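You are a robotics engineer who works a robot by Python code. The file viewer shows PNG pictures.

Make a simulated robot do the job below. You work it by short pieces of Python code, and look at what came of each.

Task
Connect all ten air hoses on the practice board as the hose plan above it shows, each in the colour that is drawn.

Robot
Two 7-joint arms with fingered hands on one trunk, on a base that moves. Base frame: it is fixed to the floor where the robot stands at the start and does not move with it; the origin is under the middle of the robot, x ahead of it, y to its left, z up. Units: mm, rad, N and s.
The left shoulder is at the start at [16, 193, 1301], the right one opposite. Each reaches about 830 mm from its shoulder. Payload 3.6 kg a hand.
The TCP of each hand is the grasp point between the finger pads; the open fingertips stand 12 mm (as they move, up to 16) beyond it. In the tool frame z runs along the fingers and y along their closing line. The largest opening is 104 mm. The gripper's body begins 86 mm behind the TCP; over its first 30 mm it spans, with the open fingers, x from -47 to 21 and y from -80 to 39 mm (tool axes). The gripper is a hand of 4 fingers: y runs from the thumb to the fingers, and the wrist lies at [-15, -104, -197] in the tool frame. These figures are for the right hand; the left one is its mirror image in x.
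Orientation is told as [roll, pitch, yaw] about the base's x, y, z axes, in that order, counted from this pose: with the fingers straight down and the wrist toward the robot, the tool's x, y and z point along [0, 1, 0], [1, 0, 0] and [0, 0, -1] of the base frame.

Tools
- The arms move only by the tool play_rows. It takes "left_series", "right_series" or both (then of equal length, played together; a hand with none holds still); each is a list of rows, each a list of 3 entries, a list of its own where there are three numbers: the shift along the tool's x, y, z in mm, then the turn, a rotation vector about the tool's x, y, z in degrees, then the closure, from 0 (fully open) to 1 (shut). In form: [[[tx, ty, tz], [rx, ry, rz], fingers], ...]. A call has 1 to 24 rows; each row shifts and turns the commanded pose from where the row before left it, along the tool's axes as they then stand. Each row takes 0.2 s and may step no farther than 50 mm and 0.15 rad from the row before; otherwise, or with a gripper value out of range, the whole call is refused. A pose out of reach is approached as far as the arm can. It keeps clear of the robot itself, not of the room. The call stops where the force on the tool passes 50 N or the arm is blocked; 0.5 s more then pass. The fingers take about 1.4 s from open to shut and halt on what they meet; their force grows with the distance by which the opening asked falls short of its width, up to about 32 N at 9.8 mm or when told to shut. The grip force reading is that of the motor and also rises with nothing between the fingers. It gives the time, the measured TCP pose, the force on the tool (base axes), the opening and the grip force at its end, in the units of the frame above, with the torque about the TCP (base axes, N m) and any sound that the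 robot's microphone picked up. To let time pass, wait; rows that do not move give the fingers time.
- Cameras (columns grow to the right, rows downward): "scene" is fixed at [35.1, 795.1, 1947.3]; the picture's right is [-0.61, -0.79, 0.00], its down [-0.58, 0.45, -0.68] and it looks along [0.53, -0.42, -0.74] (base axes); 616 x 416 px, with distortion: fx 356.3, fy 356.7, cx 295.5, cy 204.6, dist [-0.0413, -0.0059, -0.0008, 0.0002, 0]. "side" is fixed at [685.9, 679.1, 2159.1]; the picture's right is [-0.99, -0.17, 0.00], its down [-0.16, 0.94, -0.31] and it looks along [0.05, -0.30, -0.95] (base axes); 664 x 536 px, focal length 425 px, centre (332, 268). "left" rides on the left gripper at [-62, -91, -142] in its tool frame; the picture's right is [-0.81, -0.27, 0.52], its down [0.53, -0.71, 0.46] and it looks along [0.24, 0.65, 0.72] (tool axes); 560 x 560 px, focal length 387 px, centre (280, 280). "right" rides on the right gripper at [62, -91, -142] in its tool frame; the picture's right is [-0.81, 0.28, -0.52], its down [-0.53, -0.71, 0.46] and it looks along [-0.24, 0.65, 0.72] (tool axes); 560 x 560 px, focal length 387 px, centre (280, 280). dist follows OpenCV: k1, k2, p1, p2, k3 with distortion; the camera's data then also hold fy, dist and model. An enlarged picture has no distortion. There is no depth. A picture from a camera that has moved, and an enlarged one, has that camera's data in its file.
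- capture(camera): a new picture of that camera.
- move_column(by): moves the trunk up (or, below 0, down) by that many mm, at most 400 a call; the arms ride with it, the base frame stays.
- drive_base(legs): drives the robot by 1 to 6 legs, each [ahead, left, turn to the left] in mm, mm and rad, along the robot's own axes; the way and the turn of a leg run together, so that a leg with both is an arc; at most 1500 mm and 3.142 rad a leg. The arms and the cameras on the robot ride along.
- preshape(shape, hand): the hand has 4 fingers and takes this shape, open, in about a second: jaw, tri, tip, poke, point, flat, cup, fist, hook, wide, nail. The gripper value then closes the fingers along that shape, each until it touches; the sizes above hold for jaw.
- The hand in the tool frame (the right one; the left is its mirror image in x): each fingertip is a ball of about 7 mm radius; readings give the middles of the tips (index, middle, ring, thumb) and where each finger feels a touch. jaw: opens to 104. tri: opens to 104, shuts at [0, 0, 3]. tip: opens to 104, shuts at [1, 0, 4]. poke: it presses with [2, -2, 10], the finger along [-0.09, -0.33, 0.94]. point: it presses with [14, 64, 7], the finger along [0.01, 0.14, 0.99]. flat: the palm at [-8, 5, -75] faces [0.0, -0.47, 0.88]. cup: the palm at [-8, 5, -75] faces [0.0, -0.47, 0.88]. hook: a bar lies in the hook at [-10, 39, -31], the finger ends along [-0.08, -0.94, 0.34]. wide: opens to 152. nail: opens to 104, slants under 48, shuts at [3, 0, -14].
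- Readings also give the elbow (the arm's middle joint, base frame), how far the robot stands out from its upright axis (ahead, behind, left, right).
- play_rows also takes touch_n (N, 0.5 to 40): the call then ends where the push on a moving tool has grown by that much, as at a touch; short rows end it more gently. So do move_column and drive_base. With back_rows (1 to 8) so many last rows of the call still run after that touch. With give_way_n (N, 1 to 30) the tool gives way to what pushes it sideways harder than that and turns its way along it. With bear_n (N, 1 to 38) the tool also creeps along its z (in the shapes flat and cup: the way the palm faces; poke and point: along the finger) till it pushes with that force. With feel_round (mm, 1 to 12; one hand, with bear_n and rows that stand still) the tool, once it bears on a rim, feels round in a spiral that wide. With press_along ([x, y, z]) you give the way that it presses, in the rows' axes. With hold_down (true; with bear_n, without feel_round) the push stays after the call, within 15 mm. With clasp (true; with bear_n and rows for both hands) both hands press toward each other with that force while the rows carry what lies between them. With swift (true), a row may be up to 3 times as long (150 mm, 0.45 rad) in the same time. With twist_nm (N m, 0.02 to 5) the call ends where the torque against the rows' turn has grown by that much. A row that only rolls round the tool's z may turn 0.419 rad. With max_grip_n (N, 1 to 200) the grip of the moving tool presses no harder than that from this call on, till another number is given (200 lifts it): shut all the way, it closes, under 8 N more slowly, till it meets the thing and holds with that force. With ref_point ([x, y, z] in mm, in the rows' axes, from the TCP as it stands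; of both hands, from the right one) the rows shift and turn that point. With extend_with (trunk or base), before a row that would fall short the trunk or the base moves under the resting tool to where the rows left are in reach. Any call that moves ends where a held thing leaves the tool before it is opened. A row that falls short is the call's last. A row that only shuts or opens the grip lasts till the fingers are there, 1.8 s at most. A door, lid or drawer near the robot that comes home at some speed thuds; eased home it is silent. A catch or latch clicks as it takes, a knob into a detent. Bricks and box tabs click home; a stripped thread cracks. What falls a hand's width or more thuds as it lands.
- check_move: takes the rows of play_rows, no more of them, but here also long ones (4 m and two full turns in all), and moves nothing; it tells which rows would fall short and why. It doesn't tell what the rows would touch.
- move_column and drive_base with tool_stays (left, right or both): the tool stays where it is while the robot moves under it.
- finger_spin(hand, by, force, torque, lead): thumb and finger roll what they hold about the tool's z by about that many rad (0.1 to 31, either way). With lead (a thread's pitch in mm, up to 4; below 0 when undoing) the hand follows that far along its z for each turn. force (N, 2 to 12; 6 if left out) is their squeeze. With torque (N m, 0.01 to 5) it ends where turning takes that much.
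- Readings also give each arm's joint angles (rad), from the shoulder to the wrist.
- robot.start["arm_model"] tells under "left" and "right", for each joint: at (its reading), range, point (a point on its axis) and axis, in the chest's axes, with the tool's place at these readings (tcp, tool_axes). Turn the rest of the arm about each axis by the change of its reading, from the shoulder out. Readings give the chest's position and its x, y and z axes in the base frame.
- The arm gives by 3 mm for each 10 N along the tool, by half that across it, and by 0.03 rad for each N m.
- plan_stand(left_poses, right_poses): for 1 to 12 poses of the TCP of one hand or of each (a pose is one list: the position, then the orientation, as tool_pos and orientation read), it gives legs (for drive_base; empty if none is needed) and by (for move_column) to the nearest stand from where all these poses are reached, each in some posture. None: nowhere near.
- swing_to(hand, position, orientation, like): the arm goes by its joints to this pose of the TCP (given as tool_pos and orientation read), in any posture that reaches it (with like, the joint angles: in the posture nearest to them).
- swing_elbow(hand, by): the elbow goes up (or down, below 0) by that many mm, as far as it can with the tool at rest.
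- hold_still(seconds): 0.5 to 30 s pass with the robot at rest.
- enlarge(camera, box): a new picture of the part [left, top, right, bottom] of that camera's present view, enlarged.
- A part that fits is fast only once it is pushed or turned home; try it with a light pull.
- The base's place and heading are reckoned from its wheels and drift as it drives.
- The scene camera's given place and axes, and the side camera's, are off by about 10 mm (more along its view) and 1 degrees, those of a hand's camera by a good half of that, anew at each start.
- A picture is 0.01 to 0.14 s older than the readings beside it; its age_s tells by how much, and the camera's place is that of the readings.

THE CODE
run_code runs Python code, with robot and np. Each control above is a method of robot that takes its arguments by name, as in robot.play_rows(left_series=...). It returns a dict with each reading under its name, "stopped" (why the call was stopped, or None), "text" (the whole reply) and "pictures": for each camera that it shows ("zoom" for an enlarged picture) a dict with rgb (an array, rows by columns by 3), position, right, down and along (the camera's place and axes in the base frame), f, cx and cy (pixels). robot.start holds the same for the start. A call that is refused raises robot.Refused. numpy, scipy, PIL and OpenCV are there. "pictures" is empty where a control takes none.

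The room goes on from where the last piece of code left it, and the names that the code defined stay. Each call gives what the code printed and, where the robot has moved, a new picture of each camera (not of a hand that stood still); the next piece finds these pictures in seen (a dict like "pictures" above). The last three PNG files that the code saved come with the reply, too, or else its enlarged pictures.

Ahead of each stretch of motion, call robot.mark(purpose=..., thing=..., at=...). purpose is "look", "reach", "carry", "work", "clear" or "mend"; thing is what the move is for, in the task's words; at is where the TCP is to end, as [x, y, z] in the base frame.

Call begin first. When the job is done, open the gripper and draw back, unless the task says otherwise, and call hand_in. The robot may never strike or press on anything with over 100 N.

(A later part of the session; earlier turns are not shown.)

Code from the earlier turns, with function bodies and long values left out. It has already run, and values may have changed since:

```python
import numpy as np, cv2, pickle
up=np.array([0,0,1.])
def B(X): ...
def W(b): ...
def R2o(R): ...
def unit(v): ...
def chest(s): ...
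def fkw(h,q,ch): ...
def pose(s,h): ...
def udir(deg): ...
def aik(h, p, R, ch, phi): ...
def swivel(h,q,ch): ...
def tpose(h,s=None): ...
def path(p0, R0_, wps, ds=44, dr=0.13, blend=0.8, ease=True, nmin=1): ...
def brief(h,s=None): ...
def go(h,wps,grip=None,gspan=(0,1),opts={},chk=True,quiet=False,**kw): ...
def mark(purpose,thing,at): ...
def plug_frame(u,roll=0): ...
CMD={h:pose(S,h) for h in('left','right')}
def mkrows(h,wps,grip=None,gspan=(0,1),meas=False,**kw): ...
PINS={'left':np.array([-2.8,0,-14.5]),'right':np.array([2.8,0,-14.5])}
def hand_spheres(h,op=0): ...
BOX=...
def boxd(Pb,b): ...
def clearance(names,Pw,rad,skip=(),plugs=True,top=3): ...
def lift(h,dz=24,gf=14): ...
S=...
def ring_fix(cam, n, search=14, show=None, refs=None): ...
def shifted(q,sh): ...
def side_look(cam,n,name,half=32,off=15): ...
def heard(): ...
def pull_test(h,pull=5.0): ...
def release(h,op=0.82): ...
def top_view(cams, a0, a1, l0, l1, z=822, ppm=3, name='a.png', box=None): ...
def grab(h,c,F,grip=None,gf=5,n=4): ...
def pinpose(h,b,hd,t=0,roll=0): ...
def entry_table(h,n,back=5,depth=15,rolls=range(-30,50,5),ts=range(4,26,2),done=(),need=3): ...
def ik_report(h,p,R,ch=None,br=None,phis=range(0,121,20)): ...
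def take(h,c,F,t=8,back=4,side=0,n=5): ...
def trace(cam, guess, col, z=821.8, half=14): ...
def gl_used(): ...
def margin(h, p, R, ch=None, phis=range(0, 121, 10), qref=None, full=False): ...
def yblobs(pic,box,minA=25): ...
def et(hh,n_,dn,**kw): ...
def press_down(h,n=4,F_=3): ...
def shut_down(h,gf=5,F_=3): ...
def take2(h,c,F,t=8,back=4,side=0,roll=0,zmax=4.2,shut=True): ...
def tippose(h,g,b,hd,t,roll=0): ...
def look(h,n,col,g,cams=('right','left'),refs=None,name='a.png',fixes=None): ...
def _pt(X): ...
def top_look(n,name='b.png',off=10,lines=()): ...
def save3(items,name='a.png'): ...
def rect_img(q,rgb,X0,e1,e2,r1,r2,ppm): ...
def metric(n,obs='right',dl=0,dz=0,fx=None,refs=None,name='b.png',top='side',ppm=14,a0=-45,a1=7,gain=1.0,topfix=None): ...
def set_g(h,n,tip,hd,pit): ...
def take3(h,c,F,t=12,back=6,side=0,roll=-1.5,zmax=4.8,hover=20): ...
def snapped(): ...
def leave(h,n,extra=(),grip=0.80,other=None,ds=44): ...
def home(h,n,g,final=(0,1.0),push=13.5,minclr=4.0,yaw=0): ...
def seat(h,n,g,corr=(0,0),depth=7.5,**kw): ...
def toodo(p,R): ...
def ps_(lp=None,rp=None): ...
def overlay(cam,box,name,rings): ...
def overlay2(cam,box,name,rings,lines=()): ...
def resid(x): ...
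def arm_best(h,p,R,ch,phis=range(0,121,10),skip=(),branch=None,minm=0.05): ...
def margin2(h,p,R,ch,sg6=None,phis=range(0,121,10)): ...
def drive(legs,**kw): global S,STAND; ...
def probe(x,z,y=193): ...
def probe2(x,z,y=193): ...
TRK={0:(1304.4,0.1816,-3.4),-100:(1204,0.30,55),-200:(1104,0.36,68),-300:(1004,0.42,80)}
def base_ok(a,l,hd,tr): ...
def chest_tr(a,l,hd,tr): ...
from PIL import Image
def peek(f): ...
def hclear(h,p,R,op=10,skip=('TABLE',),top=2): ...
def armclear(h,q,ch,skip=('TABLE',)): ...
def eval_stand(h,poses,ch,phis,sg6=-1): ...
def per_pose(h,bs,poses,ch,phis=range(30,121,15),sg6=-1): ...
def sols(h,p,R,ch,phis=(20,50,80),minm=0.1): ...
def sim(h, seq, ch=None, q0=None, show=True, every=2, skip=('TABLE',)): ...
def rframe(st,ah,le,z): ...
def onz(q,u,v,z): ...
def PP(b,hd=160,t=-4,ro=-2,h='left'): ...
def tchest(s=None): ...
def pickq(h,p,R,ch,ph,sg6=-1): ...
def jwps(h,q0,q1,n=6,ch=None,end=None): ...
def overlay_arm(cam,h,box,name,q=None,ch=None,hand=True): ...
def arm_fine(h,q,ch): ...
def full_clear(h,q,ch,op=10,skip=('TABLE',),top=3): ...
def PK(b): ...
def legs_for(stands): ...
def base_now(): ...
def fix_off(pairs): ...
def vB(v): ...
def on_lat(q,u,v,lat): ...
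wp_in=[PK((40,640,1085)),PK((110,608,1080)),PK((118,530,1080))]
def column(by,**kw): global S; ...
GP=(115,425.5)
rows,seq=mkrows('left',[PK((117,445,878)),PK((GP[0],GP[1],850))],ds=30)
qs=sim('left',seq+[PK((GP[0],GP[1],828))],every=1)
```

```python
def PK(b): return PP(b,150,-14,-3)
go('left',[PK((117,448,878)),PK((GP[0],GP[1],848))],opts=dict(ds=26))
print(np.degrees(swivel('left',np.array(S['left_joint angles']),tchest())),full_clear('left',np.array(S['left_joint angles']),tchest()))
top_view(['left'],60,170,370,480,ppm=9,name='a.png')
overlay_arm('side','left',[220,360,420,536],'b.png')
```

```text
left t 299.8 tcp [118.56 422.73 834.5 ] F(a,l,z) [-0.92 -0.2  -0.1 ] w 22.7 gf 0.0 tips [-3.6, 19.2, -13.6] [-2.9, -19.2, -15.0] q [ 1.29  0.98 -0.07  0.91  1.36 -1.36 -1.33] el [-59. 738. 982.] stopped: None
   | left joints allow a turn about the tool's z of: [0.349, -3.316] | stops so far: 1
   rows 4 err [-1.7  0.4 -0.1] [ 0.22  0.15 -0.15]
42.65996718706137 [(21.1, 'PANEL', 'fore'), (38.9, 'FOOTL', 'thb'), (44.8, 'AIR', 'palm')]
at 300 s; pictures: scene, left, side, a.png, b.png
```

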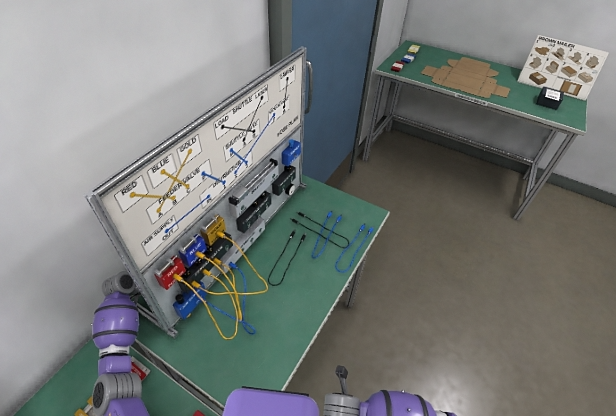

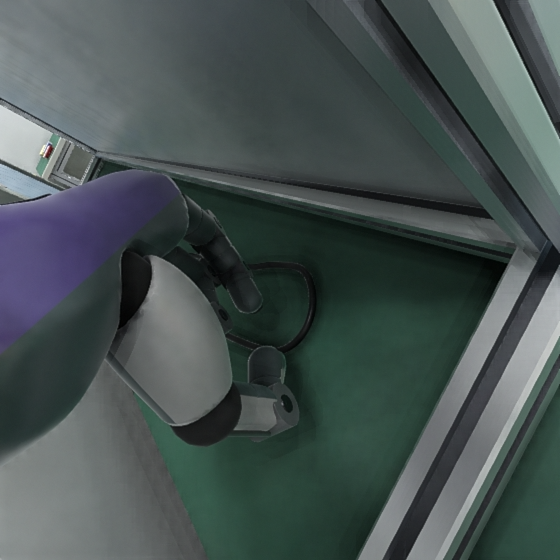

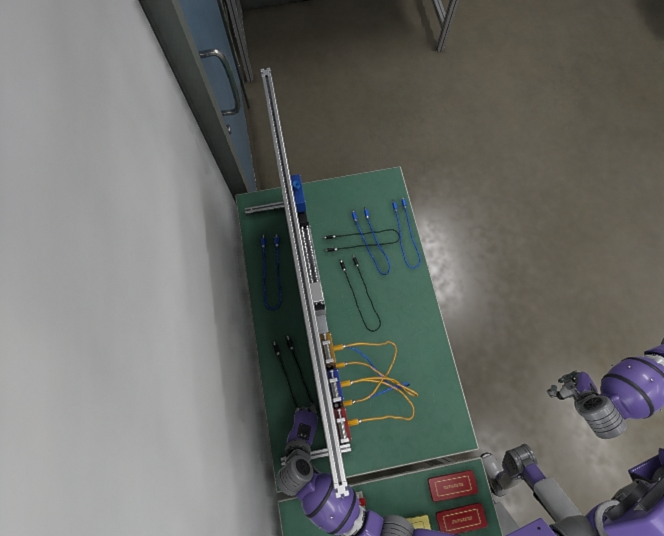

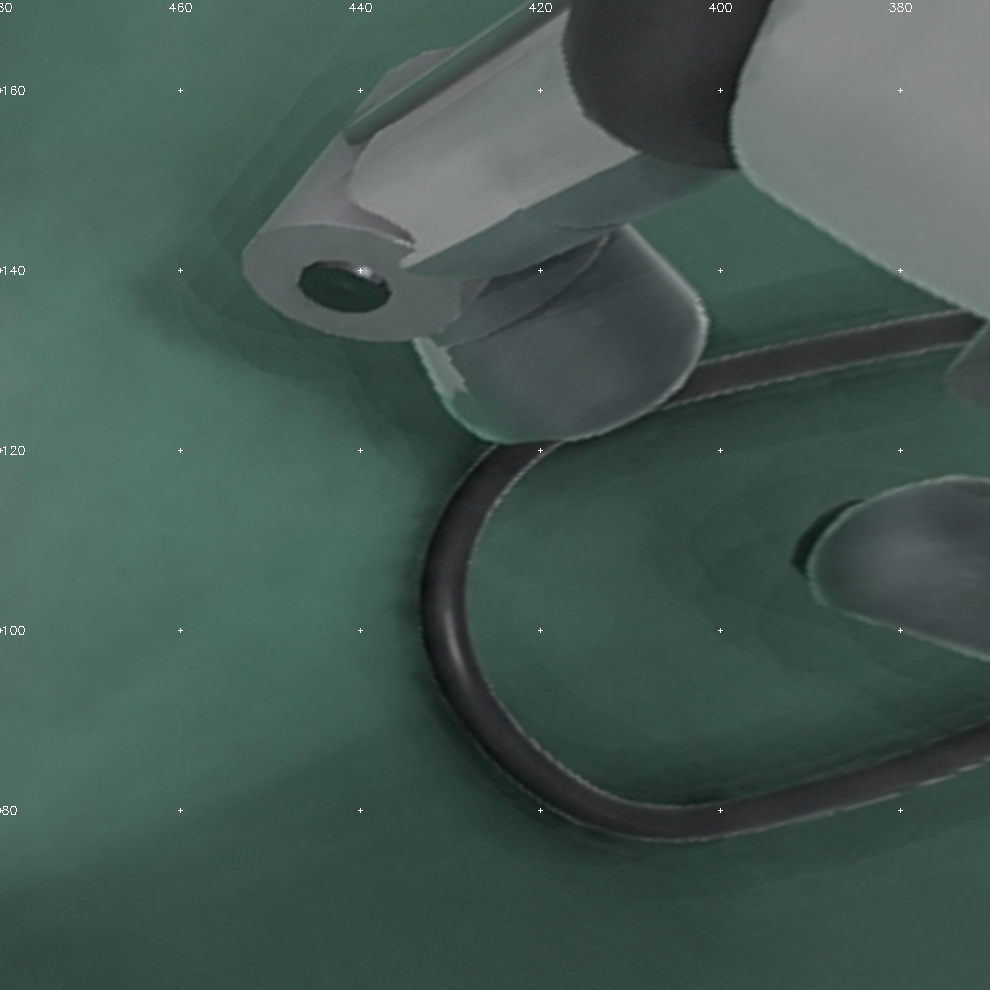

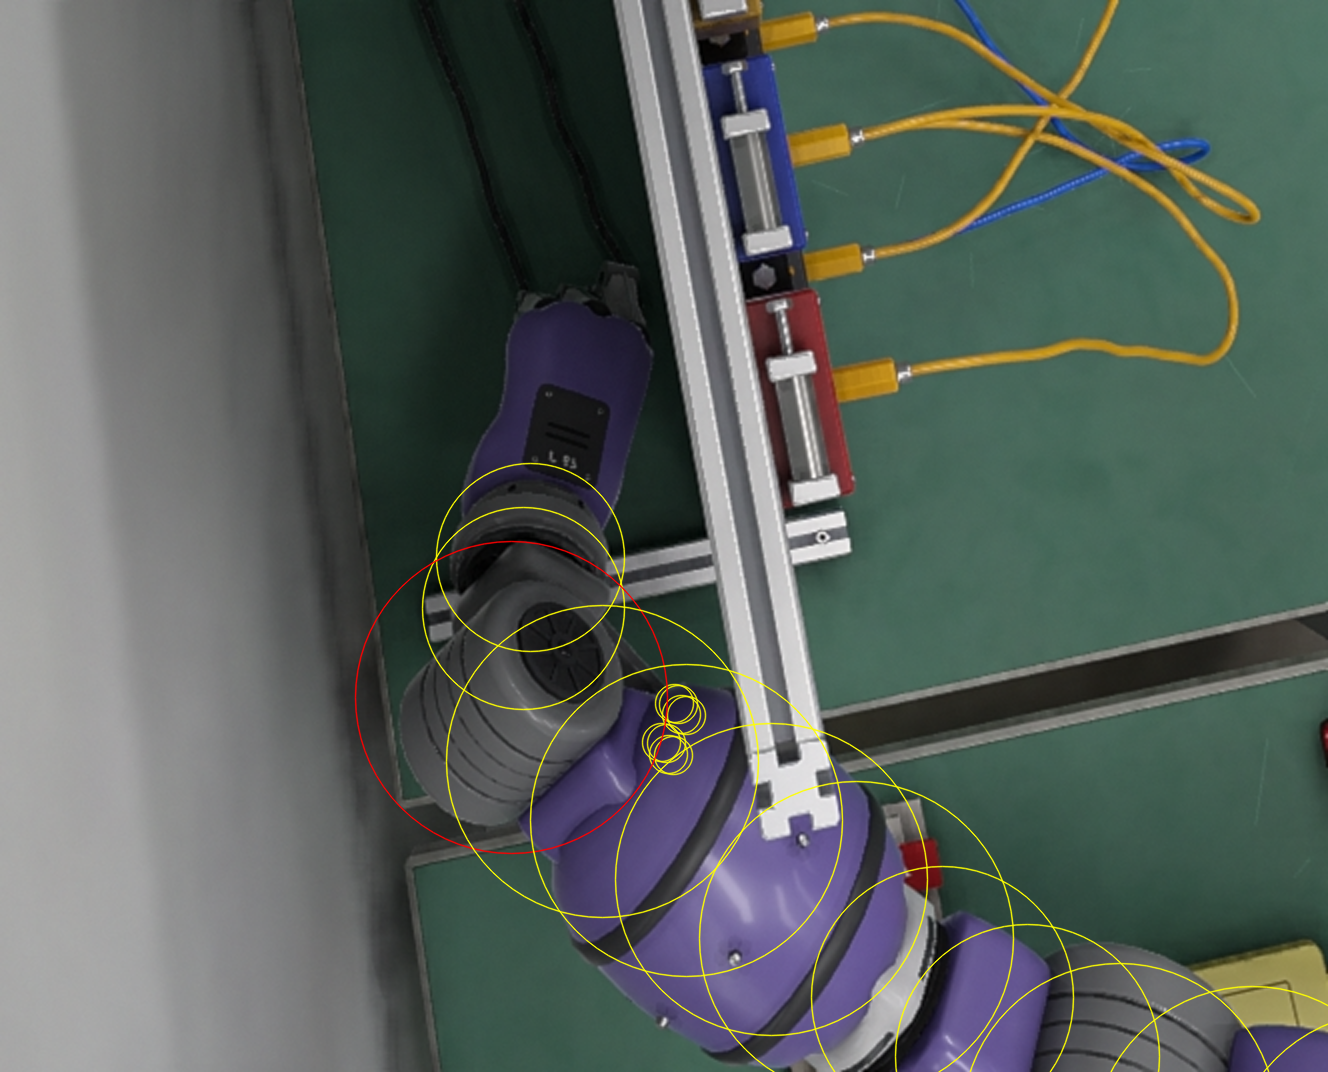

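```python
def PK(b): return PP(b,150,-10,-2.5)
go('left',[PK((115.5,426.2,830.5))],opts=dict(ds=10))
print(full_clear('left',np.array(S['left_joint angles']),tchest()))
cK=W([115,426.3,822]); FK_=plug_frame(udir(150))
grab('left',cK,FK_)
lift('left',24,gf=8)
print(full_clear('left',np.array(S['left_joint angles']),tchest()))
save3([('left',tpose('left')[0]+up*5,45)],'a.png')
```

```text
left t 300.3 tcp [118.72 424.69 815.4 ] F(a,l,z) [-0.09  0.03 -0.6 ] w 22.7 gf 0.0 tips [-3.6, 19.2, -13.6] [-2.9, -19.2, -15.0] q [ 1.37  0.95 -0.11  0.75  1.34 -1.4  -1.39] el [-62. 721. 989.] stopped: None
   | left joints allow a turn about the tool's z of: [0.175, -3.316] | stops so far: 1
   rows 1 err [-1.5  1.2 -1.3] [-0.46  0.17  0.09]
[(19.2, 'PANEL', 'fore'), (28.6, 'FOOTL', 'thb'), (33.4, 'WALL', 'wrist')]
pressed: pinch rel plug [ 2.93 -1.03  6.19] [0.06 0.34 1.31] [[-6.0, 15.0, -6.7], None, None, [-7.1, -21.8, -7.7]]
shut: pinch rel plug [ 0.88 -0.92  5.98] w 4.7 gf 0.0 [-4.1, 6.6, -14.5] [-1.4, -11.0, -15.3]
left t 303.5 tcp [117.16 424.18 838.1 ] F(a,l,z) [-0.53 -1.51 -0.1 ] w 0.1 gf 7.9 tips [-3.8, 3.8, -12.8] [-2.8, -8.5, -14.6] q [ 1.38  0.97 -0.1   0.81  1.34 -1.43 -1.33] el [-60. 723. 991.] stopped: None
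   | left joints allow a turn about the tool's z of: [0.175, -3.316] | stops so far: 1
[(19.5, 'PANEL', 'fore'), (35.4, 'WALL', 'wrist'), (39.8, 'FOOTL', 'thb')]
at 304 s; pictures: scene, left, side, a.png
```

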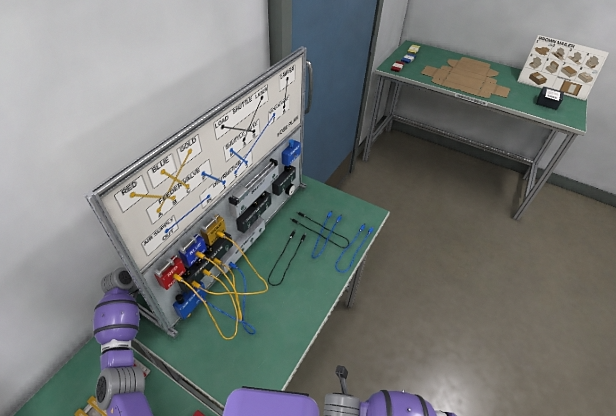

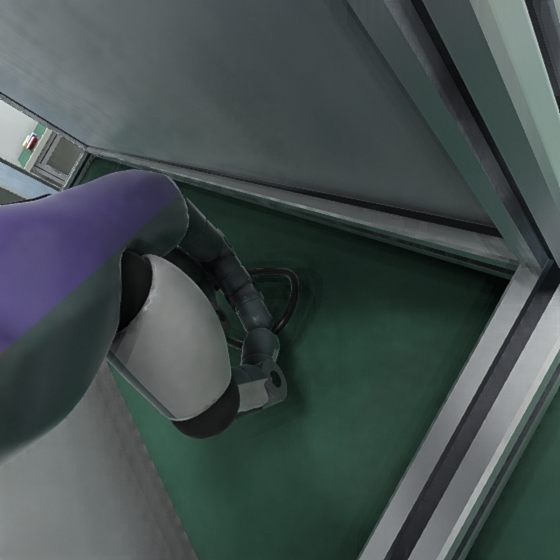

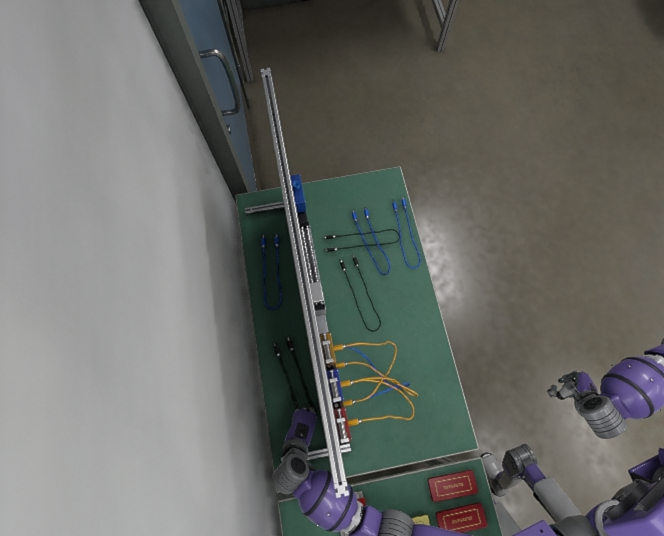

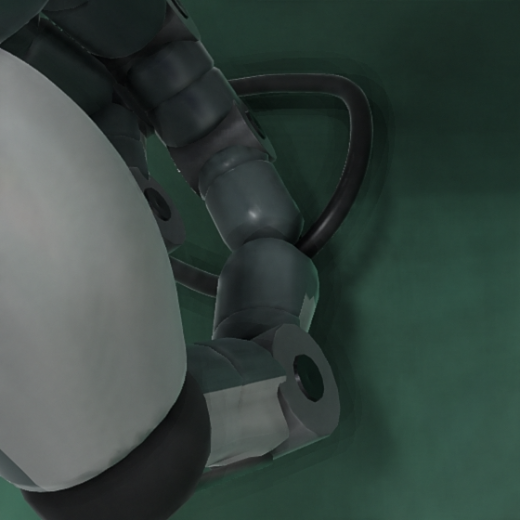

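```python
def PK(b): return PP(b,150,-12,-3)
wp_up=[PK((117,450,905)),PK((118,520,965))]
rows,seq=mkrows('left',wp_up,ds=28); qs=sim('left',seq,every=2)
ch0=chest_tr(*base_now(),0)
q=pickq('left',*PK((118,520,1160)),ch0,50); print(q.round(2))
seq=path(*PK((118,520,1160)),[PK((112,605,1160)),PK((40,645,1160)),PK((-80,640,1160))]); qs=sim('left',seq,ch0,q,every=1)
```

```text
1 [121. 439. 874.] [ 1.34  1.03 -0.06  0.92  1.37 -1.47 -1.28] e 0.0 [(32.3, 'PANEL', 'iPIP')] el [-51. 741. 999.]
   3 [122. 471. 912.] [ 1.24  1.13  0.03  1.06  1.45 -1.53 -1.21] e 0.0 [(33.2, 'PANEL', 'iPIP')] el [ -42.  772. 1009.]
   5 [123. 510. 946.] [ 1.08  1.23  0.18  1.16  1.54 -1.58 -1.16] e 0.0 [(33.8, 'PANEL', 'iPIP')] el [ -35.  806. 1021.]
   6 [123. 517. 951.] [ 1.05  1.24  0.21  1.17  1.55 -1.59 -1.16] e 0.0 [(33.9, 'PANEL', 'iPIP')] el [ -35.  811. 1024.]
[ 1.21  1.17 -0.39  0.86  1.55 -1.5  -1.26]
   0 [ 121.  537. 1146.] [ 1.08  1.25 -0.34  0.96  1.64 -1.47 -1.23] e 0.0 [(32.4, 'PANEL', 'iPIP')] el [ -45.  842. 1255.]
   1 [ 118.  579. 1146.] [ 0.72  1.44 -0.22  1.12  1.9  -1.35 -1.23] e 0.0 [(30.5, 'PANEL', 'iPIP')] el [ -41.  899. 1276.]
   2 [  98.  611. 1146.] [ 0.64  1.78 -0.61  1.31  2.41 -1.05 -1.38] e 0.0 [(37.8, 'PANEL', 'iPIP')] el [ -51.  945. 1356.]
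   3 [  62.  631. 1146.] [ 0.72  1.95 -0.82  1.54  2.57 -0.9  -1.42] e 0.0 [(54.2, 'PANEL', 'iPIP')] el [ -69.  974. 1394.]
   4 [  23.  640. 1146.] [ 0.76  2.06 -0.91  1.74  2.6  -0.78 -1.39] e 0.0 [(66.5, 'PANEL', 'rPIP')] el [ -84.  993. 1415.]
   5 [ -19.  639. 1146.] [ 0.76  2.13 -0.91  1.92  2.58 -0.66 -1.31] e 0.0 [(74.6, 'PANEL', 'rPIP')] el [ -95. 1001. 1433.]
   6 [ -61.  637. 1146.] [ 0.73  2.19 -0.88  2.09  2.56 -0.55 -1.23] e 0.0 [(99.2, 'PANEL', 'rPIP')] el [-107. 1004. 1450.]
   7 [ -75.  637. 1146.] [ 0.71  2.22 -0.87  2.14  2.56 -0.51 -1.2 ] e 0.0 [(110.0, 'PANEL', 'palm')] el [-110. 1003. 1457.]
at 304 s; pictures: none, as the robot has not moved
```

```python
mark('carry','black hose from behind the board',PK((-300,470,835))[0])
go('left',wp_up,opts=dict(ds=26))
column(195); brief('left')
print(np.degrees(swivel('left',np.array(S['left_joint angles']),tchest())),full_clear('left',np.array(S['left_joint angles']),tchest()))
r=robot.enlarge(camera='scene',box=[40,200,240,380]); Image.fromarray(r['pictures']['zoom']['rgb']).save('a.png')
```

```text
left t 305.0 tcp [124.75 516.77 950.4 ] F(a,l,z) [ 0.24 -0.51 -0.7 ] w 0.1 gf 7.5 tips [-3.8, 3.8, -12.8] [-2.8, -8.5, -14.6] q [ 1.07  1.24  0.2   1.16  1.53 -1.61 -1.16] el [ -34.  808. 1023.] stopped: None
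   | left joints allow a turn about the tool's z of: [0.698, -2.443] | stops so far: 1
   rows 5 err [ 1.9  1.  -1. ] [ 0.49 -0.    0.03]
stopped None chest [-546.3  857.9 1302.7] pitch 0.187 [-520.0, 16.0] [512.0, 260.0, 697.0, 417.0]
left t 308.0 tcp [ 122.72  516.43 1142.4 ] F(a,l,z) [-0.28  0.42 -0.5 ] w 0.1 gf 8.1 tips [-3.8, 3.8, -12.8] [-2.8, -8.5, -14.6] q [ 1.17  1.04 -0.05  0.86  1.25 -1.64 -1.28] el [ -59.  793. 1235.] stopped: None
   | stops so far: 1
31.428740727223175 [(32.5, 'PANEL', 'iPIP'), (36.0, 'WALL', 'wrist'), (64.2, 'RED', 'iPIP')]
at 308 s; pictures: scene, right, left, side, a.png
```

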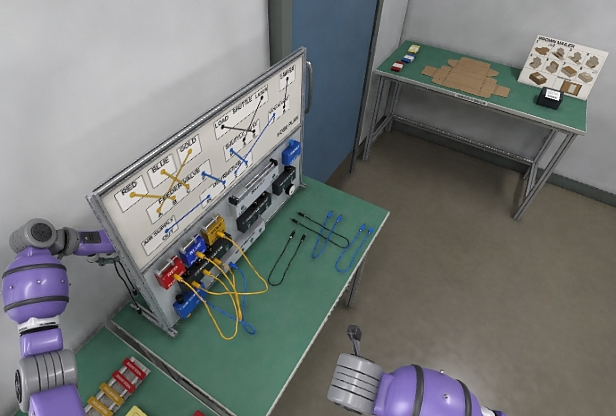

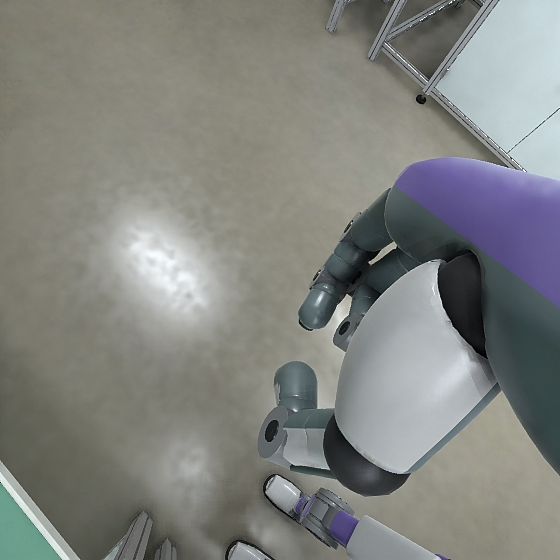

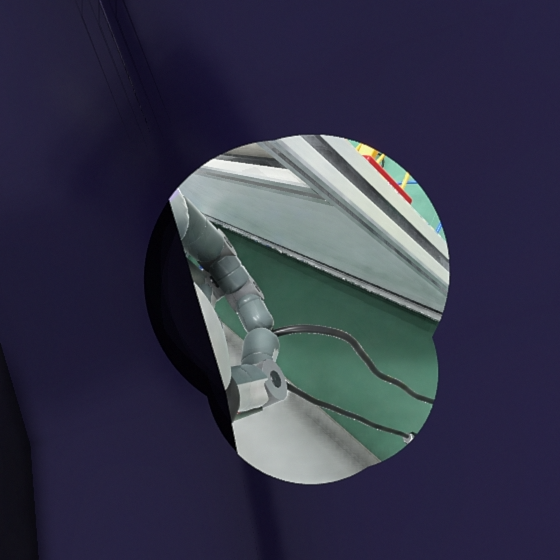

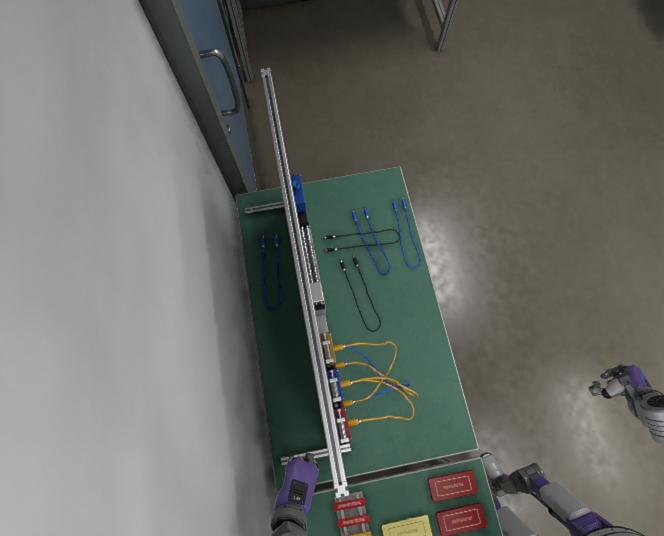

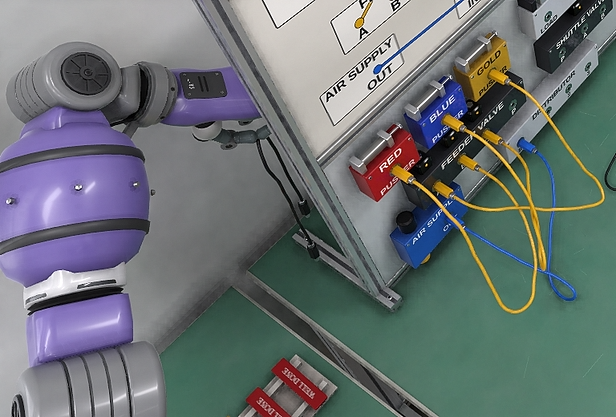

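```python
def hclear2(h,p,R,op=10,skip=('TABLE',),top=2):
    nm,A,r=hand_spheres(h,op); r=np.array(r,float); r[[i for i,n in enumerate(nm) if n=='wrist']]=54
    return clearance(list(nm),p+A@R.T,r,skip=skip,top=top,plugs=False)
top_view(['side'],40,240,-320,-60,ppm=5,name='a.png')
for nm_,pt in (('inner',(111,-156)),('outer',(156,-161))):
  for hd in (90,100,110,120,130,-100,-110,-120,-130):
    o=[]
    for tm in (20,30,40):
      best=None
      for t in range(-tm,tm+1,10):
        for ro in (-6,-3,0,3,6):
          p,R=pinpose('right',[pt[0],pt[1],828],hd,t,ro); c=hclear2('right',p,R,top=1)
          if best is None or c[0][0]>best[0][0]: best=(c[0],t,ro)
      o.append(best)
    if o[-1][0][0]>10: print(nm_,hd,o)
```

```text
inner -130 [((14.9, 'PANEL', 'iPIP'), -20, -6), ((14.9, 'PANEL', 'iPIP'), -20, -6), ((14.9, 'PANEL', 'iPIP'), -20, -6)]
outer 110 [((1.1, 'PANEL', 'wrist'), 20, 6), ((8.9, 'PANEL', 'wrist'), 30, 6), ((18.6, 'PANEL', 'wrist'), 40, 6)]
outer 120 [((11.0, 'PANEL', 'cam'), 20, 6), ((23.8, 'PANEL', 'cam'), 30, 6), ((24.9, 'WALL', 'palm'), 40, 3)]
outer 130 [((19.0, 'PANEL', 'cam'), 20, 6), ((22.4, 'WALL', 'palm'), 30, 0), ((22.4, 'WALL', 'palm'), 30, 0)]
outer -120 [((-14.7, 'WALL', 'wrist'), -20, 6), ((-0.5, 'WALL', 'wrist'), -30, 6), ((12.0, 'WALL', 'wrist'), -40, 6)]
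outer -130 [((0.4, 'WALL', 'wrist'), -20, 6), ((18.9, 'WALL', 'wrist'), -30, 6), ((35.5, 'WALL', 'wrist'), -40, 6)]
at 309 s; pictures: a.png
```

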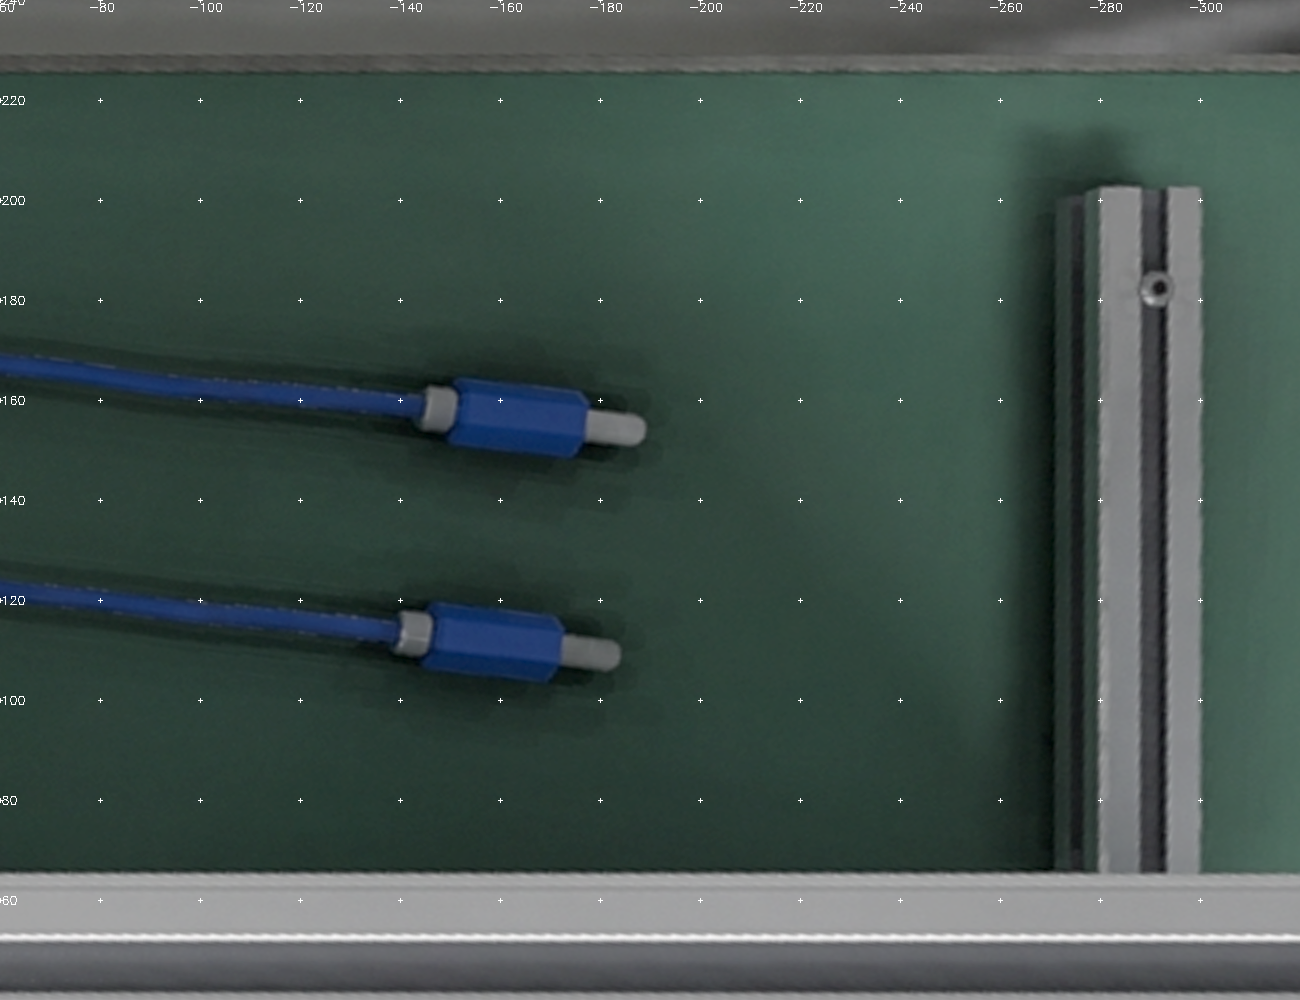

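```python
for h,hds,ts in (('left',(-80,-70,-60,-50,-40),(-20,-30,-40,-50)),('right',(110,120,130,140,150),(10,20,25,30))):
  for hd in hds:
    o=[]
    for t in ts:
        best=None
        for ro in (-3,-1.5,0):
          p,R=pinpose(h,[156,-163,828],hd,t,ro); c=hclear2(h,p,R,top=1)
          if best is None or c[0][0]>best[1][0]: best=(t,c[0])
        o.append(best)
    print(h,hd,o)
```

```text
left -80 [(-20, (-39.5, 'PANEL', 'wrist')), (-30, (-34.3, 'PANEL', 'wrist')), (-40, (-29.4, 'PANEL', 'wrist')), (-50, (-21.7, 'PANEL', 'wrist'))]
left -70 [(-20, (-27.1, 'PANEL', 'wrist')), (-30, (-16.8, 'PANEL', 'wrist')), (-40, (-7.2, 'PANEL', 'wrist')), (-50, (7.1, 'PANEL', 'wrist'))]
left -60 [(-20, (-12.2, 'PANEL', 'wrist')), (-30, (2.9, 'PANEL', 'wrist')), (-40, (17.7, 'PANEL', 'wrist')), (-50, (30.0, 'DFRAME', 'wrist'))]
left -50 [(-20, (4.7, 'PANEL', 'wrist')), (-30, (24.1, 'PANEL', 'wrist')), (-40, (34.4, 'DFRAME', 'wrist')), (-50, (10.8, 'DFRAME', 'wrist'))]
left -40 [(-20, (23.2, 'PANEL', 'wrist')), (-30, (39.0, 'WALL', 'iMCP')), (-40, (23.4, 'WALL', 'wrist')), (-50, (4.5, 'WALL', 'wrist'))]
right 110 [(10, (-25.9, 'PANEL', 'wrist')), (20, (-15.7, 'PANEL', 'wrist')), (25, (-10.8, 'PANEL', 'wrist')), (30, (-5.9, 'PANEL', 'wrist'))]
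right 120 [(10, (-15.4, 'PANEL', 'cam')), (20, (-2.8, 'PANEL', 'cam')), (25, (3.6, 'PANEL', 'cam')), (30, (10.0, 'PANEL', 'cam'))]
right 130 [(10, (-9.4, 'PANEL', 'cam')), (20, (6.8, 'PANEL', 'cam')), (25, (15.0, 'PANEL', 'cam')), (30, (22.4, 'WALL', 'palm'))]
right 140 [(10, (-0.0, 'PANEL', 'cam')), (20, (19.3, 'PANEL', 'cam')), (25, (21.4, 'WALL', 'palm')), (30, (18.2, 'WALL', 'palm'))]
right 150 [(10, (12.4, 'PANEL', 'cam')), (20, (21.6, 'WALL', 'palm')), (25, (11.3, 'WALL', 'wrist')), (30, (-0.5, 'WALL', 'wrist'))]
at 309 s; pictures: none, as the robot has not moved
```

```python
def PB(b,hd=130,t=30,ro=1): return pinpose('right',list(b),hd,t,ro)
BP=[(156,-163,828),(152,-163,870),(145,-300,900),(150,-250,1100),(130,-300,1340)]
BPo=[PB(b) for b in BP]
def eval2(h,poses,ch,phis,sg6=-1):
    out={}
    for ph in phis:
        cl=(999,);mn=9;ok=True
        for p,R in poses:
            o=[(q,m) for q,m in aik(h,p,R,ch,np.radians(ph)) if m>0.05 and np.sign(q[5])==sg6]
            if not o: ok=False;break
            q,m=max(o,key=lambda x:x[1]); mn=min(mn,m,q[3]-0.3)
            _,_,nm,P,r=arm_fine(h,q,ch); c=clearance(nm,P,r,skip=('TABLE',),plugs=False,top=1)[0]
            if c[0]<cl[0]: cl=c
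        if ok: out[ph]=(cl,round(float(mn),2))
    return out
rr=[]
for tr in (0,-100):
  for hd in (30,45,60,75,90):
    for a in (-330,-280,-230,-180,-130):
      for l in (-615,-660,-710,-760):
        o=eval2('right',BPo[:3],chest_tr(a,l,hd,tr),(20,40,60))
        if len(o)==3: rr.append((min(v[0][0] for v in o.values()),min(v[1] for v in o.values()),tr,hd,a,l,o[40]))
rr.sort(key=lambda x:-min(x[0],30)-10*x[1])
for r in rr[:14]: print(r)
```

```text
(-33.7, 0.56, 0, 90, -330, -615, ((-16.6, 'HANDLE', 'fore'), 0.63))
(-35.2, 0.32, -100, 90, -330, -615, ((-20.0, 'HANDLE', 'fore'), 0.32))
(-40.4, 0.68, 0, 75, -330, -615, ((-23.8, 'HANDLE', 'fore'), 0.73))
(-40.3, 0.64, 0, 90, -330, -660, ((-23.5, 'HANDLE', 'fore'), 0.71))
(-41.4, 0.36, 0, 60, -330, -615, ((-26.1, 'HANDLE', 'fore'), 0.36))
(-43.4, 0.39, -100, 90, -330, -660, ((-27.9, 'HANDLE', 'fore'), 0.39))
(-44.8, 0.48, 0, 75, -330, -660, ((-28.8, 'HANDLE', 'fore'), 0.48))
(-45.3, 0.5, 0, 90, -330, -710, ((-29.2, 'HANDLE', 'fore'), 0.5))
(-47.4, 0.38, -100, 75, -330, -615, ((-30.7, 'HANDLE', 'fore'), 0.38))
(-45.5, 0.17, -100, 30, -330, -615, ((-32.8, 'HANDLE', 'fore'), 0.24))
(-46.2, 0.17, -100, 90, -280, -615, ((-28.1, 'HANDLE', 'fore'), 0.17))
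(-51.5, 0.49, -100, 90, -330, -710, ((-34.7, 'HANDLE', 'fore'), 0.49))
(-52.5, 0.49, -100, 45, -330, -615, ((-37.1, 'HANDLE', 'fore'), 0.63))
(-53.5, 0.58, 0, 60, -280, -615, ((-36.3, 'HANDLE', 'fore'), 0.63))
at 309 s; pictures: none, as the robot has not moved
```

```python
rr=[]
for tr in (0,-100):
  for hd in (30,45,60,75,90):
    for a in (-430,-380,-330,-280,-230,-180):
      for l in (-615,-660,-710):
        if not base_ok(a,l,hd,tr): continue
        o=eval2('right',BPo[:2],chest_tr(a,l,hd,tr),(20,40,60))
        if len(o)==3: rr.append((min(v[0][0] for v in o.values()),min(v[1] for v in o.values()),tr,hd,a,l,[v[0] for v in o.values()]))
rr.sort(key=lambda x:-min(x[0],35)-10*x[1])
for r in rr[:12]: print(r)
```

```text
(23.9, 0.47, 0, 90, -430, -615, [(26.8, 'PANEL', 'fore'), (32.3, 'DFRAME', 'wrist'), (23.9, 'DFRAME', 'fore')])
(25.5, 0.02, 0, 90, -430, -660, [(25.5, 'PANEL', 'fore'), (29.3, 'PANEL', 'fore'), (25.8, 'DFRAME', 'fore')])
(16.8, 0.8, -100, 90, -430, -615, [(27.3, 'PANEL', 'fore'), (28.3, 'DFRAME', 'fore'), (16.8, 'DFRAME', 'fore')])
(15.4, 0.86, -100, 90, -430, -660, [(31.7, 'PANEL', 'fore'), (26.3, 'DFRAME', 'fore'), (15.4, 'DFRAME', 'fore')])
(16.1, 0.68, -100, 90, -430, -710, [(32.3, 'DFRAME', 'wrist'), (25.7, 'DFRAME', 'fore'), (16.1, 'DFRAME', 'fore')])
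(19.2, 0.33, -100, 60, -430, -660, [(32.3, 'DFRAME', 'wrist'), (26.7, 'DFRAME', 'fore'), (19.2, 'DFRAME', 'fore')])
(15.3, 0.66, -100, 60, -430, -615, [(32.3, 'DFRAME', 'wrist'), (24.8, 'DFRAME', 'fore'), (15.3, 'DFRAME', 'fore')])
(13.1, 0.86, -100, 75, -430, -615, [(32.3, 'DFRAME', 'wrist'), (24.2, 'DFRAME', 'fore'), (13.1, 'DFRAME', 'fore')])
(17.5, 0.4, -100, 75, -430, -710, [(32.3, 'DFRAME', 'wrist'), (25.4, 'DFRAME', 'fore'), (17.5, 'DFRAME', 'fore')])
(13.8, 0.73, -100, 75, -430, -660, [(32.3, 'DFRAME', 'wrist'), (23.7, 'DFRAME', 'fore'), (13.8, 'DFRAME', 'fore')])
(11.6, 0.77, 0, 90, -380, -615, [(32.3, 'DFRAME', 'wrist'), (23.7, 'DFRAME', 'fore'), (11.6, 'DFRAME', 'fore')])
(12.7, 0.5, 0, 75, -380, -615, [(32.3, 'DFRAME', 'wrist'), (23.2, 'DFRAME', 'fore'), (12.7, 'DFRAME', 'fore')])
at 309 s; pictures: none, as the robot has not moved
```

```python
from scipy.optimize import minimize
def softclear(h,p,R,ch,ph,keys,op=10):
    o=[(q,m) for q,m in aik(h,p,R,ch,np.radians(ph)) if np.sign(q[5])<0]
    if not o: return np.array([-100.]),None
    q,m=max(o,key=lambda x:x[1])
    _,_,n2,P2,r2=arm_fine(h,q,ch); nm,A,r=HS[h]
    Pb=B(np.r_[p+A@R.T,P2]); rad=np.r_[r,r2]
    return np.array([(boxd(Pb,BOX[k])-rad).min() for k in keys]+[m*150]),q
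HS={}
for h in ('left','right'):
    nm,A,r=hand_spheres(h,10); k=[i for i,n in enumerate(nm) if n!='wrist']; HS[h]=([nm[i] for i in k],A[k],np.array(r)[k])
keysB=['PANEL','WALL','DFRAME','DOOR','HANDLE','FOOTR','GRIPB']
stB=(-430,-620,88); chB=chest_tr(*stB,0)
def cost(x,l,z,xprev):
    c,_=softclear('right',*pinpose('right',[x[0],l,z],x[1],x[2],x[3]),chB,35,keysB)
    return 6*np.log(np.exp(-np.clip(c,-100,45)/6).sum())+0.004*np.sum(((x-xprev)*np.array([0.6,1,1,1.5]))**2)
x=np.array([154,130,30,1.]); sol=[]
for l in (-163,-190,-220,-250,-280,-310,-340):
    r=minimize(cost,x,args=(l,900,x.copy()),method='Nelder-Mead',options=dict(xatol=0.5,fatol=0.05,initial_simplex=x+np.r_[np.zeros((1,4)),np.eye(4)*6]))
    x=r.x; c,q=softclear('right',*pinpose('right',[x[0],l,900],*x[1:]),chB,35,keysB); sol.append((l,x.copy()))
    print(l,x.round(1),c.round(),q.round(2))
```

```text
-163 [136.5 116.1  39.7  16.2] [ 36.  43.  39.  77.  62.  82.  53. 161.] [ 0.38  0.67  0.34  1.12  0.82 -0.93  0.78]
-190 [134.4 113.1  32.   21.2] [ 38.  45.  37.  73.  58.  67.  55. 133.] [ 0.37  0.69  0.37  1.18  0.73 -1.12  0.86]
-220 [134.3 109.5  22.9  24.5] [ 38.  45.  36.  71.  55.  52.  55. 105.] [ 0.35  0.7   0.38  1.24  0.65 -1.3   0.89]
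-250 [134.5 105.4  13.9  26.8] [37. 45. 36. 70. 54. 46. 55. 82.] [ 0.35  0.71  0.4   1.28  0.57 -1.46  0.9 ]
-280 [136.4  98.8   4.7  28.3] [36. 45. 36. 70. 53. 39. 58. 60.] [ 0.34  0.71  0.4   1.3   0.49 -1.61  0.93]
-310 [137.4  97.3  -4.5  29. ] [37. 43. 36. 69. 53. 41. 57. 42.] [ 0.34  0.72  0.4   1.3   0.42 -1.73  0.85]
-340 [138.1 109.9 -11.   34.7] [31. 36. 25. 60. 46. 44. 63. 32.] [ 0.36  0.73  0.41  1.25  0.42 -1.8   0.52]
at 309 s; pictures: none, as the robot has not moved
```

```python
ch=tchest(); q0=np.array(S['right_joint angles'])
def rel(X,st=None):
    st=base_now() if st is None else st; b=B(X); c,s=np.cos(np.radians(st[2])),np.sin(np.radians(st[2])); d=b[:2]-np.array(st[:2]); return np.array([d@[c,s],d@[-s,c],b[2]]).round()
for qpk in (np.array([0.1,0.45,0.1,2.05,0.3,-0.7,0.8]),np.array([0.15,0.5,0.2,2.15,0.4,-0.9,0.8]),):
    p,R,pts,_=fkw('right',qpk,ch); print(qpk,'tcp',rel(p),'wrist',rel(pts[5]),'elbow',rel(pts[3]),'z',vB(R[:,2]).round(2))
pk,Rk=fkw('right',qpk,ch)[:2]
for k in np.linspace(0,1,9):
    q=q0+(qpk-q0)*k; p,R,n2,P2,r2=arm_fine('right',q,ch)
    print('%.2f'%k,B(p).round(),full_clear('right',q,ch,skip=(),top=1),'off line %.0f'%np.linalg.norm(np.cross(p-tpose('right')[0],unit(pk-tpose('right')[0]))))
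wp_out=[PP((112,612,1165),150,-10,-3),PP((40,650,1168),150,-8,-3),PP((-90,640,1168),155,-5,0),PP((-265,540,1160),165,0,5),PP((-298,400,1140),175,0,8),PP((-298,215,1100),180,0,8)]
rows,seq=mkrows('left',wp_out,ds=34); print(len(rows)); qs=sim('left',seq,every=3)
```

```text
[ 0.1   0.45  0.1   2.05  0.3  -0.7   0.8 ] tcp [ 501. -278. 1016.] wrist [ 297. -310. 1102.] elbow [  21. -332. 1018.] z [ 0.47 -0.53 -0.71]
[ 0.15  0.5   0.2   2.15  0.4  -0.9   0.8 ] tcp [ 494. -302. 1068.] wrist [ 292. -330. 1159.] elbow [  34. -349. 1027.] z [ 0.46 -0.52 -0.72]
0.00 [-572.  462. 1160.] [(396.5, 'TABLE', 'thIP')] off line 0
0.12 [-476.  550. 1152.] [(329.2, 'BOXES', 'iDIP')] off line 56
0.25 [-410.  613. 1219.] [(328.4, 'BOXES', 'iPIP')] off line 29
0.38 [-388.  609. 1321.] [(416.6, 'BOXES', 'iPIP')] off line 64
0.50 [-415.  532. 1400.] [(437.5, 'PANEL', 'iDIP')] off line 171
0.62 [-481.  416. 1409.] [(452.9, 'TABLE', 'cam')] off line 238
0.75 [-569.  315. 1336.] [(450.2, 'TABLE', 'cam')] off line 228
0.88 [-659.  274. 1207.] [(453.9, 'TABLE', 'thIP')] off line 140
1.00 [-735.  308. 1068.] [(425.2, 'TABLE', 'thIP')] off line 0
26
   2 [ 115.  599. 1150.] [ 0.67  1.2   0.31  1.13  1.47 -1.7  -1.19] e 0.1 [(37.0, 'WALL', 'wrist')] el [ -51.  870. 1218.]
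   5 [  33.  645. 1154.] [ 0.23  1.05  0.81  1.63  1.49 -1.84 -0.9 ] e 0.1 [(70.0, 'PANEL', 'rPIP')] el [ -74.  913. 1162.]
   8 [ -68.  639. 1154.] [ 0.18  0.95  0.79  2.05  1.48 -1.86 -0.49] e 0.0 [(96.7, 'PANEL', 'palm')] el [ -91.  916. 1133.]
   11 [-159.  598. 1150.] [ 0.31  1.03  0.45  2.27  1.43 -1.73 -0.05] e 0.1 [(150.0, 'SIGN3', 'elbow')] el [ -77.  894. 1153.]
   14 [-247.  548. 1146.] [ 0.82  1.04 -0.22  2.32  1.29 -1.69  0.39] e 0.0 [(168.5, 'SIGN3', 'elbow')] el [ -70.  818. 1182.]
   17 [-281.  459. 1134.] [ 1.09  0.75 -0.54  2.06  1.03 -1.78  0.47] e 0.0 [(158.2, 'PANEL', 'fore')] el [-115.  723. 1170.]
   20 [-295.  361. 1117.] [ 1.25  0.52 -0.69  1.64  0.86 -1.69  0.41] e 0.0 [(157.7, 'PANEL', 'fore')] el [-164.  660. 1181.]
   23 [-295.  262. 1095.] [ 1.41  0.29 -0.76  1.06  0.76 -1.46  0.24] e 0.1 [(194.0, 'PANEL', 'fore')] el [-224.  607. 1215.]
   25 [-295.  217. 1086.] [ 1.55  0.11 -0.78  0.59  0.75 -1.28  0.1 ] e 0.1 [(231.9, 'PANEL', 'fore')] el [-274.  580. 1254.]
at 309 s; pictures: none, as the robot has not moved
```

```python
def swing(h,q,ch=None):
    global S
    p,R=fkw(h,np.array(q),chest(S))[:2]
    S=robot.swing_to(hand=h,position=[float(x) for x in p],orientation=[float(x) for x in R2o(R)],like=[float(x) for x in q])
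    CMD[h]=pose(S,h); brief(h)
qpk=np.array([0.25,0.5,0.15,2.15,0.35,-0.8,0.8])
p,R,pts,_=fkw('right',qpk,ch); print(rel(p),rel(pts[5]),rel(pts[3]))
mark('clear','room for the black hose; ready for the blue hose',p)
try:
    swing('right',qpk)
except robot.Refused as e: print('refused',e)
brief('left')
```

```text
[ 522. -285. 1127.] [ 307. -317. 1180.] [  62. -347. 1030.]
right t 312.9 tcp [-712.29  283.44 1126.8 ] F(a,l,z) [0.22 0.03 0.6 ] w 19.5 gf 0.0 tips [3.7, 16.9, -13.6] [3.4, -17.5, -14.4] q [ 0.27  1.03 -0.2   2.15 -0.01 -0.69  1.63] el [-978.  701. 1139.] stopped: None
   | stops so far: 1
left t 312.9 tcp [ 120.95  516.85 1145.6 ] F(a,l,z) [-0.78  0.49 -0.8 ] w 0.1 gf 7.8 tips [-3.8, 3.8, -12.8] [-2.8, -8.5, -14.6] q [ 1.17  1.04 -0.05  0.86  1.25 -1.64 -1.28] el [ -62.  792. 1234.] stopped: None
   | stops so far: 1
at 313 s; pictures: scene, right, side
```

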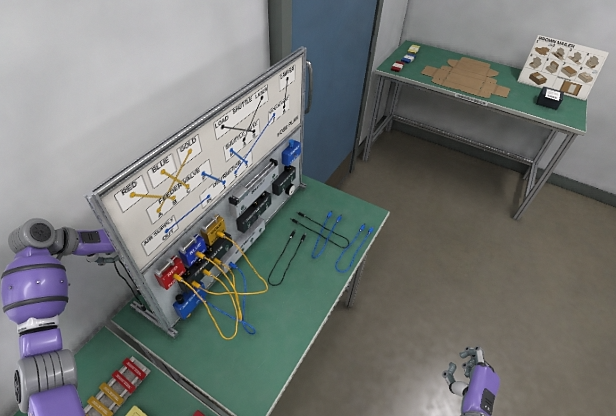

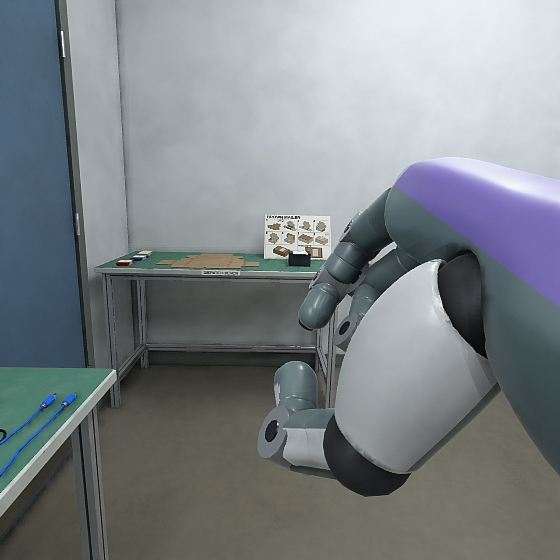

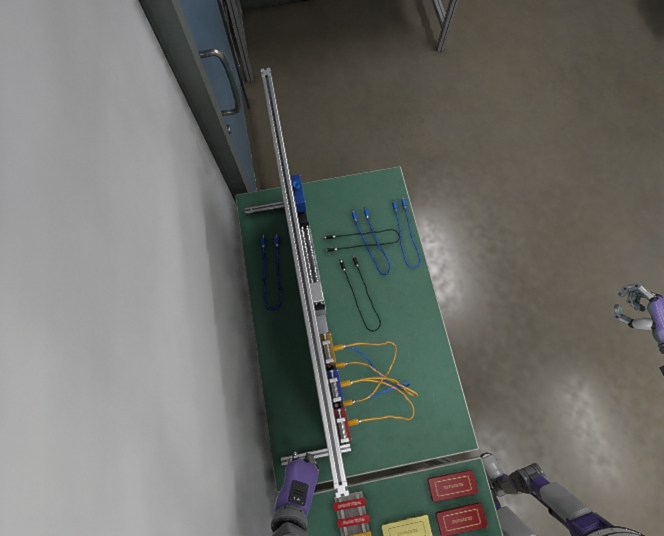

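```python
mark('carry','black hose from behind the board',PP((-298,470,835),180,0,0)[0])
wp_out=[PP((112,612,1165),150,-10,-3),PP((40,652,1168),150,-8,-1),PP((-90,642,1168),155,-5,4),PP((-268,545,1160),165,0,10),PP((-298,400,1145),175,0,14),PP((-298,205,1120),180,0,16)]
rows,seq=mkrows('left',wp_out,ds=37); print(len(rows)); qs=sim('left',seq,every=8)
go('left',wp_out,opts=dict(ds=37))
r=robot.enlarge(camera='scene',box=[200,220,400,400]); Image.fromarray(r['pictures']['zoom']['rgb']).save('a.png')
```

```text
25
   7 [ -48.  644. 1154.] [ 0.18  1.    0.78  1.98  1.48 -1.87 -0.55] e 0.0 [(85.7, 'PANEL', 'palm')] el [ -83.  918. 1147.]
   15 [-274.  503. 1141.] [ 1.1   0.84 -0.53  2.14  1.19 -1.83  0.49] e 0.0 [(156.6, 'PANEL', 'fore')] el [ -96.  743. 1185.]
   23 [-295.  236. 1104.] [ 1.78 -0.08 -0.86  0.05  0.88 -1.26 -0.11] e 17.5 [(238.1, 'plugGOLD', 'rPIP')] el [-333.  568. 1325.]
   24 [-295.  235. 1100.] [ 1.77 -0.08 -0.9   0.05  0.9  -1.25 -0.09] e 29.3 [(237.4, 'plugGOLD', 'rPIP')] el [-336.  568. 1322.]
NOT RUN: left hand would fall short: row 20, 21 (row 20: the arm is stretched; short by 9.0 mm and 0.0 rad; the last pose is in reach with the trunk moved by -50.0 mm; with extend_with the robot looks for a place from which the rows are in reach)
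left fingertips at the last pose, as now bent (base frame): [[443.0, 373.0, 1119.0], [456.0, 370.0, 1165.0], [472.0, 376.0, 1172.0], [440.0, 385.0, 1124.0]]
Traceback (most recent call last):
  File "code257", line 5, in <module>
    go('left',wp_out,opts=dict(ds=37))
    ~~^^^^^^^^^^^^^^^^^^^^^^^^^^^^^^^^
RuntimeError: check failed
at 313 s; pictures: scene, side
```

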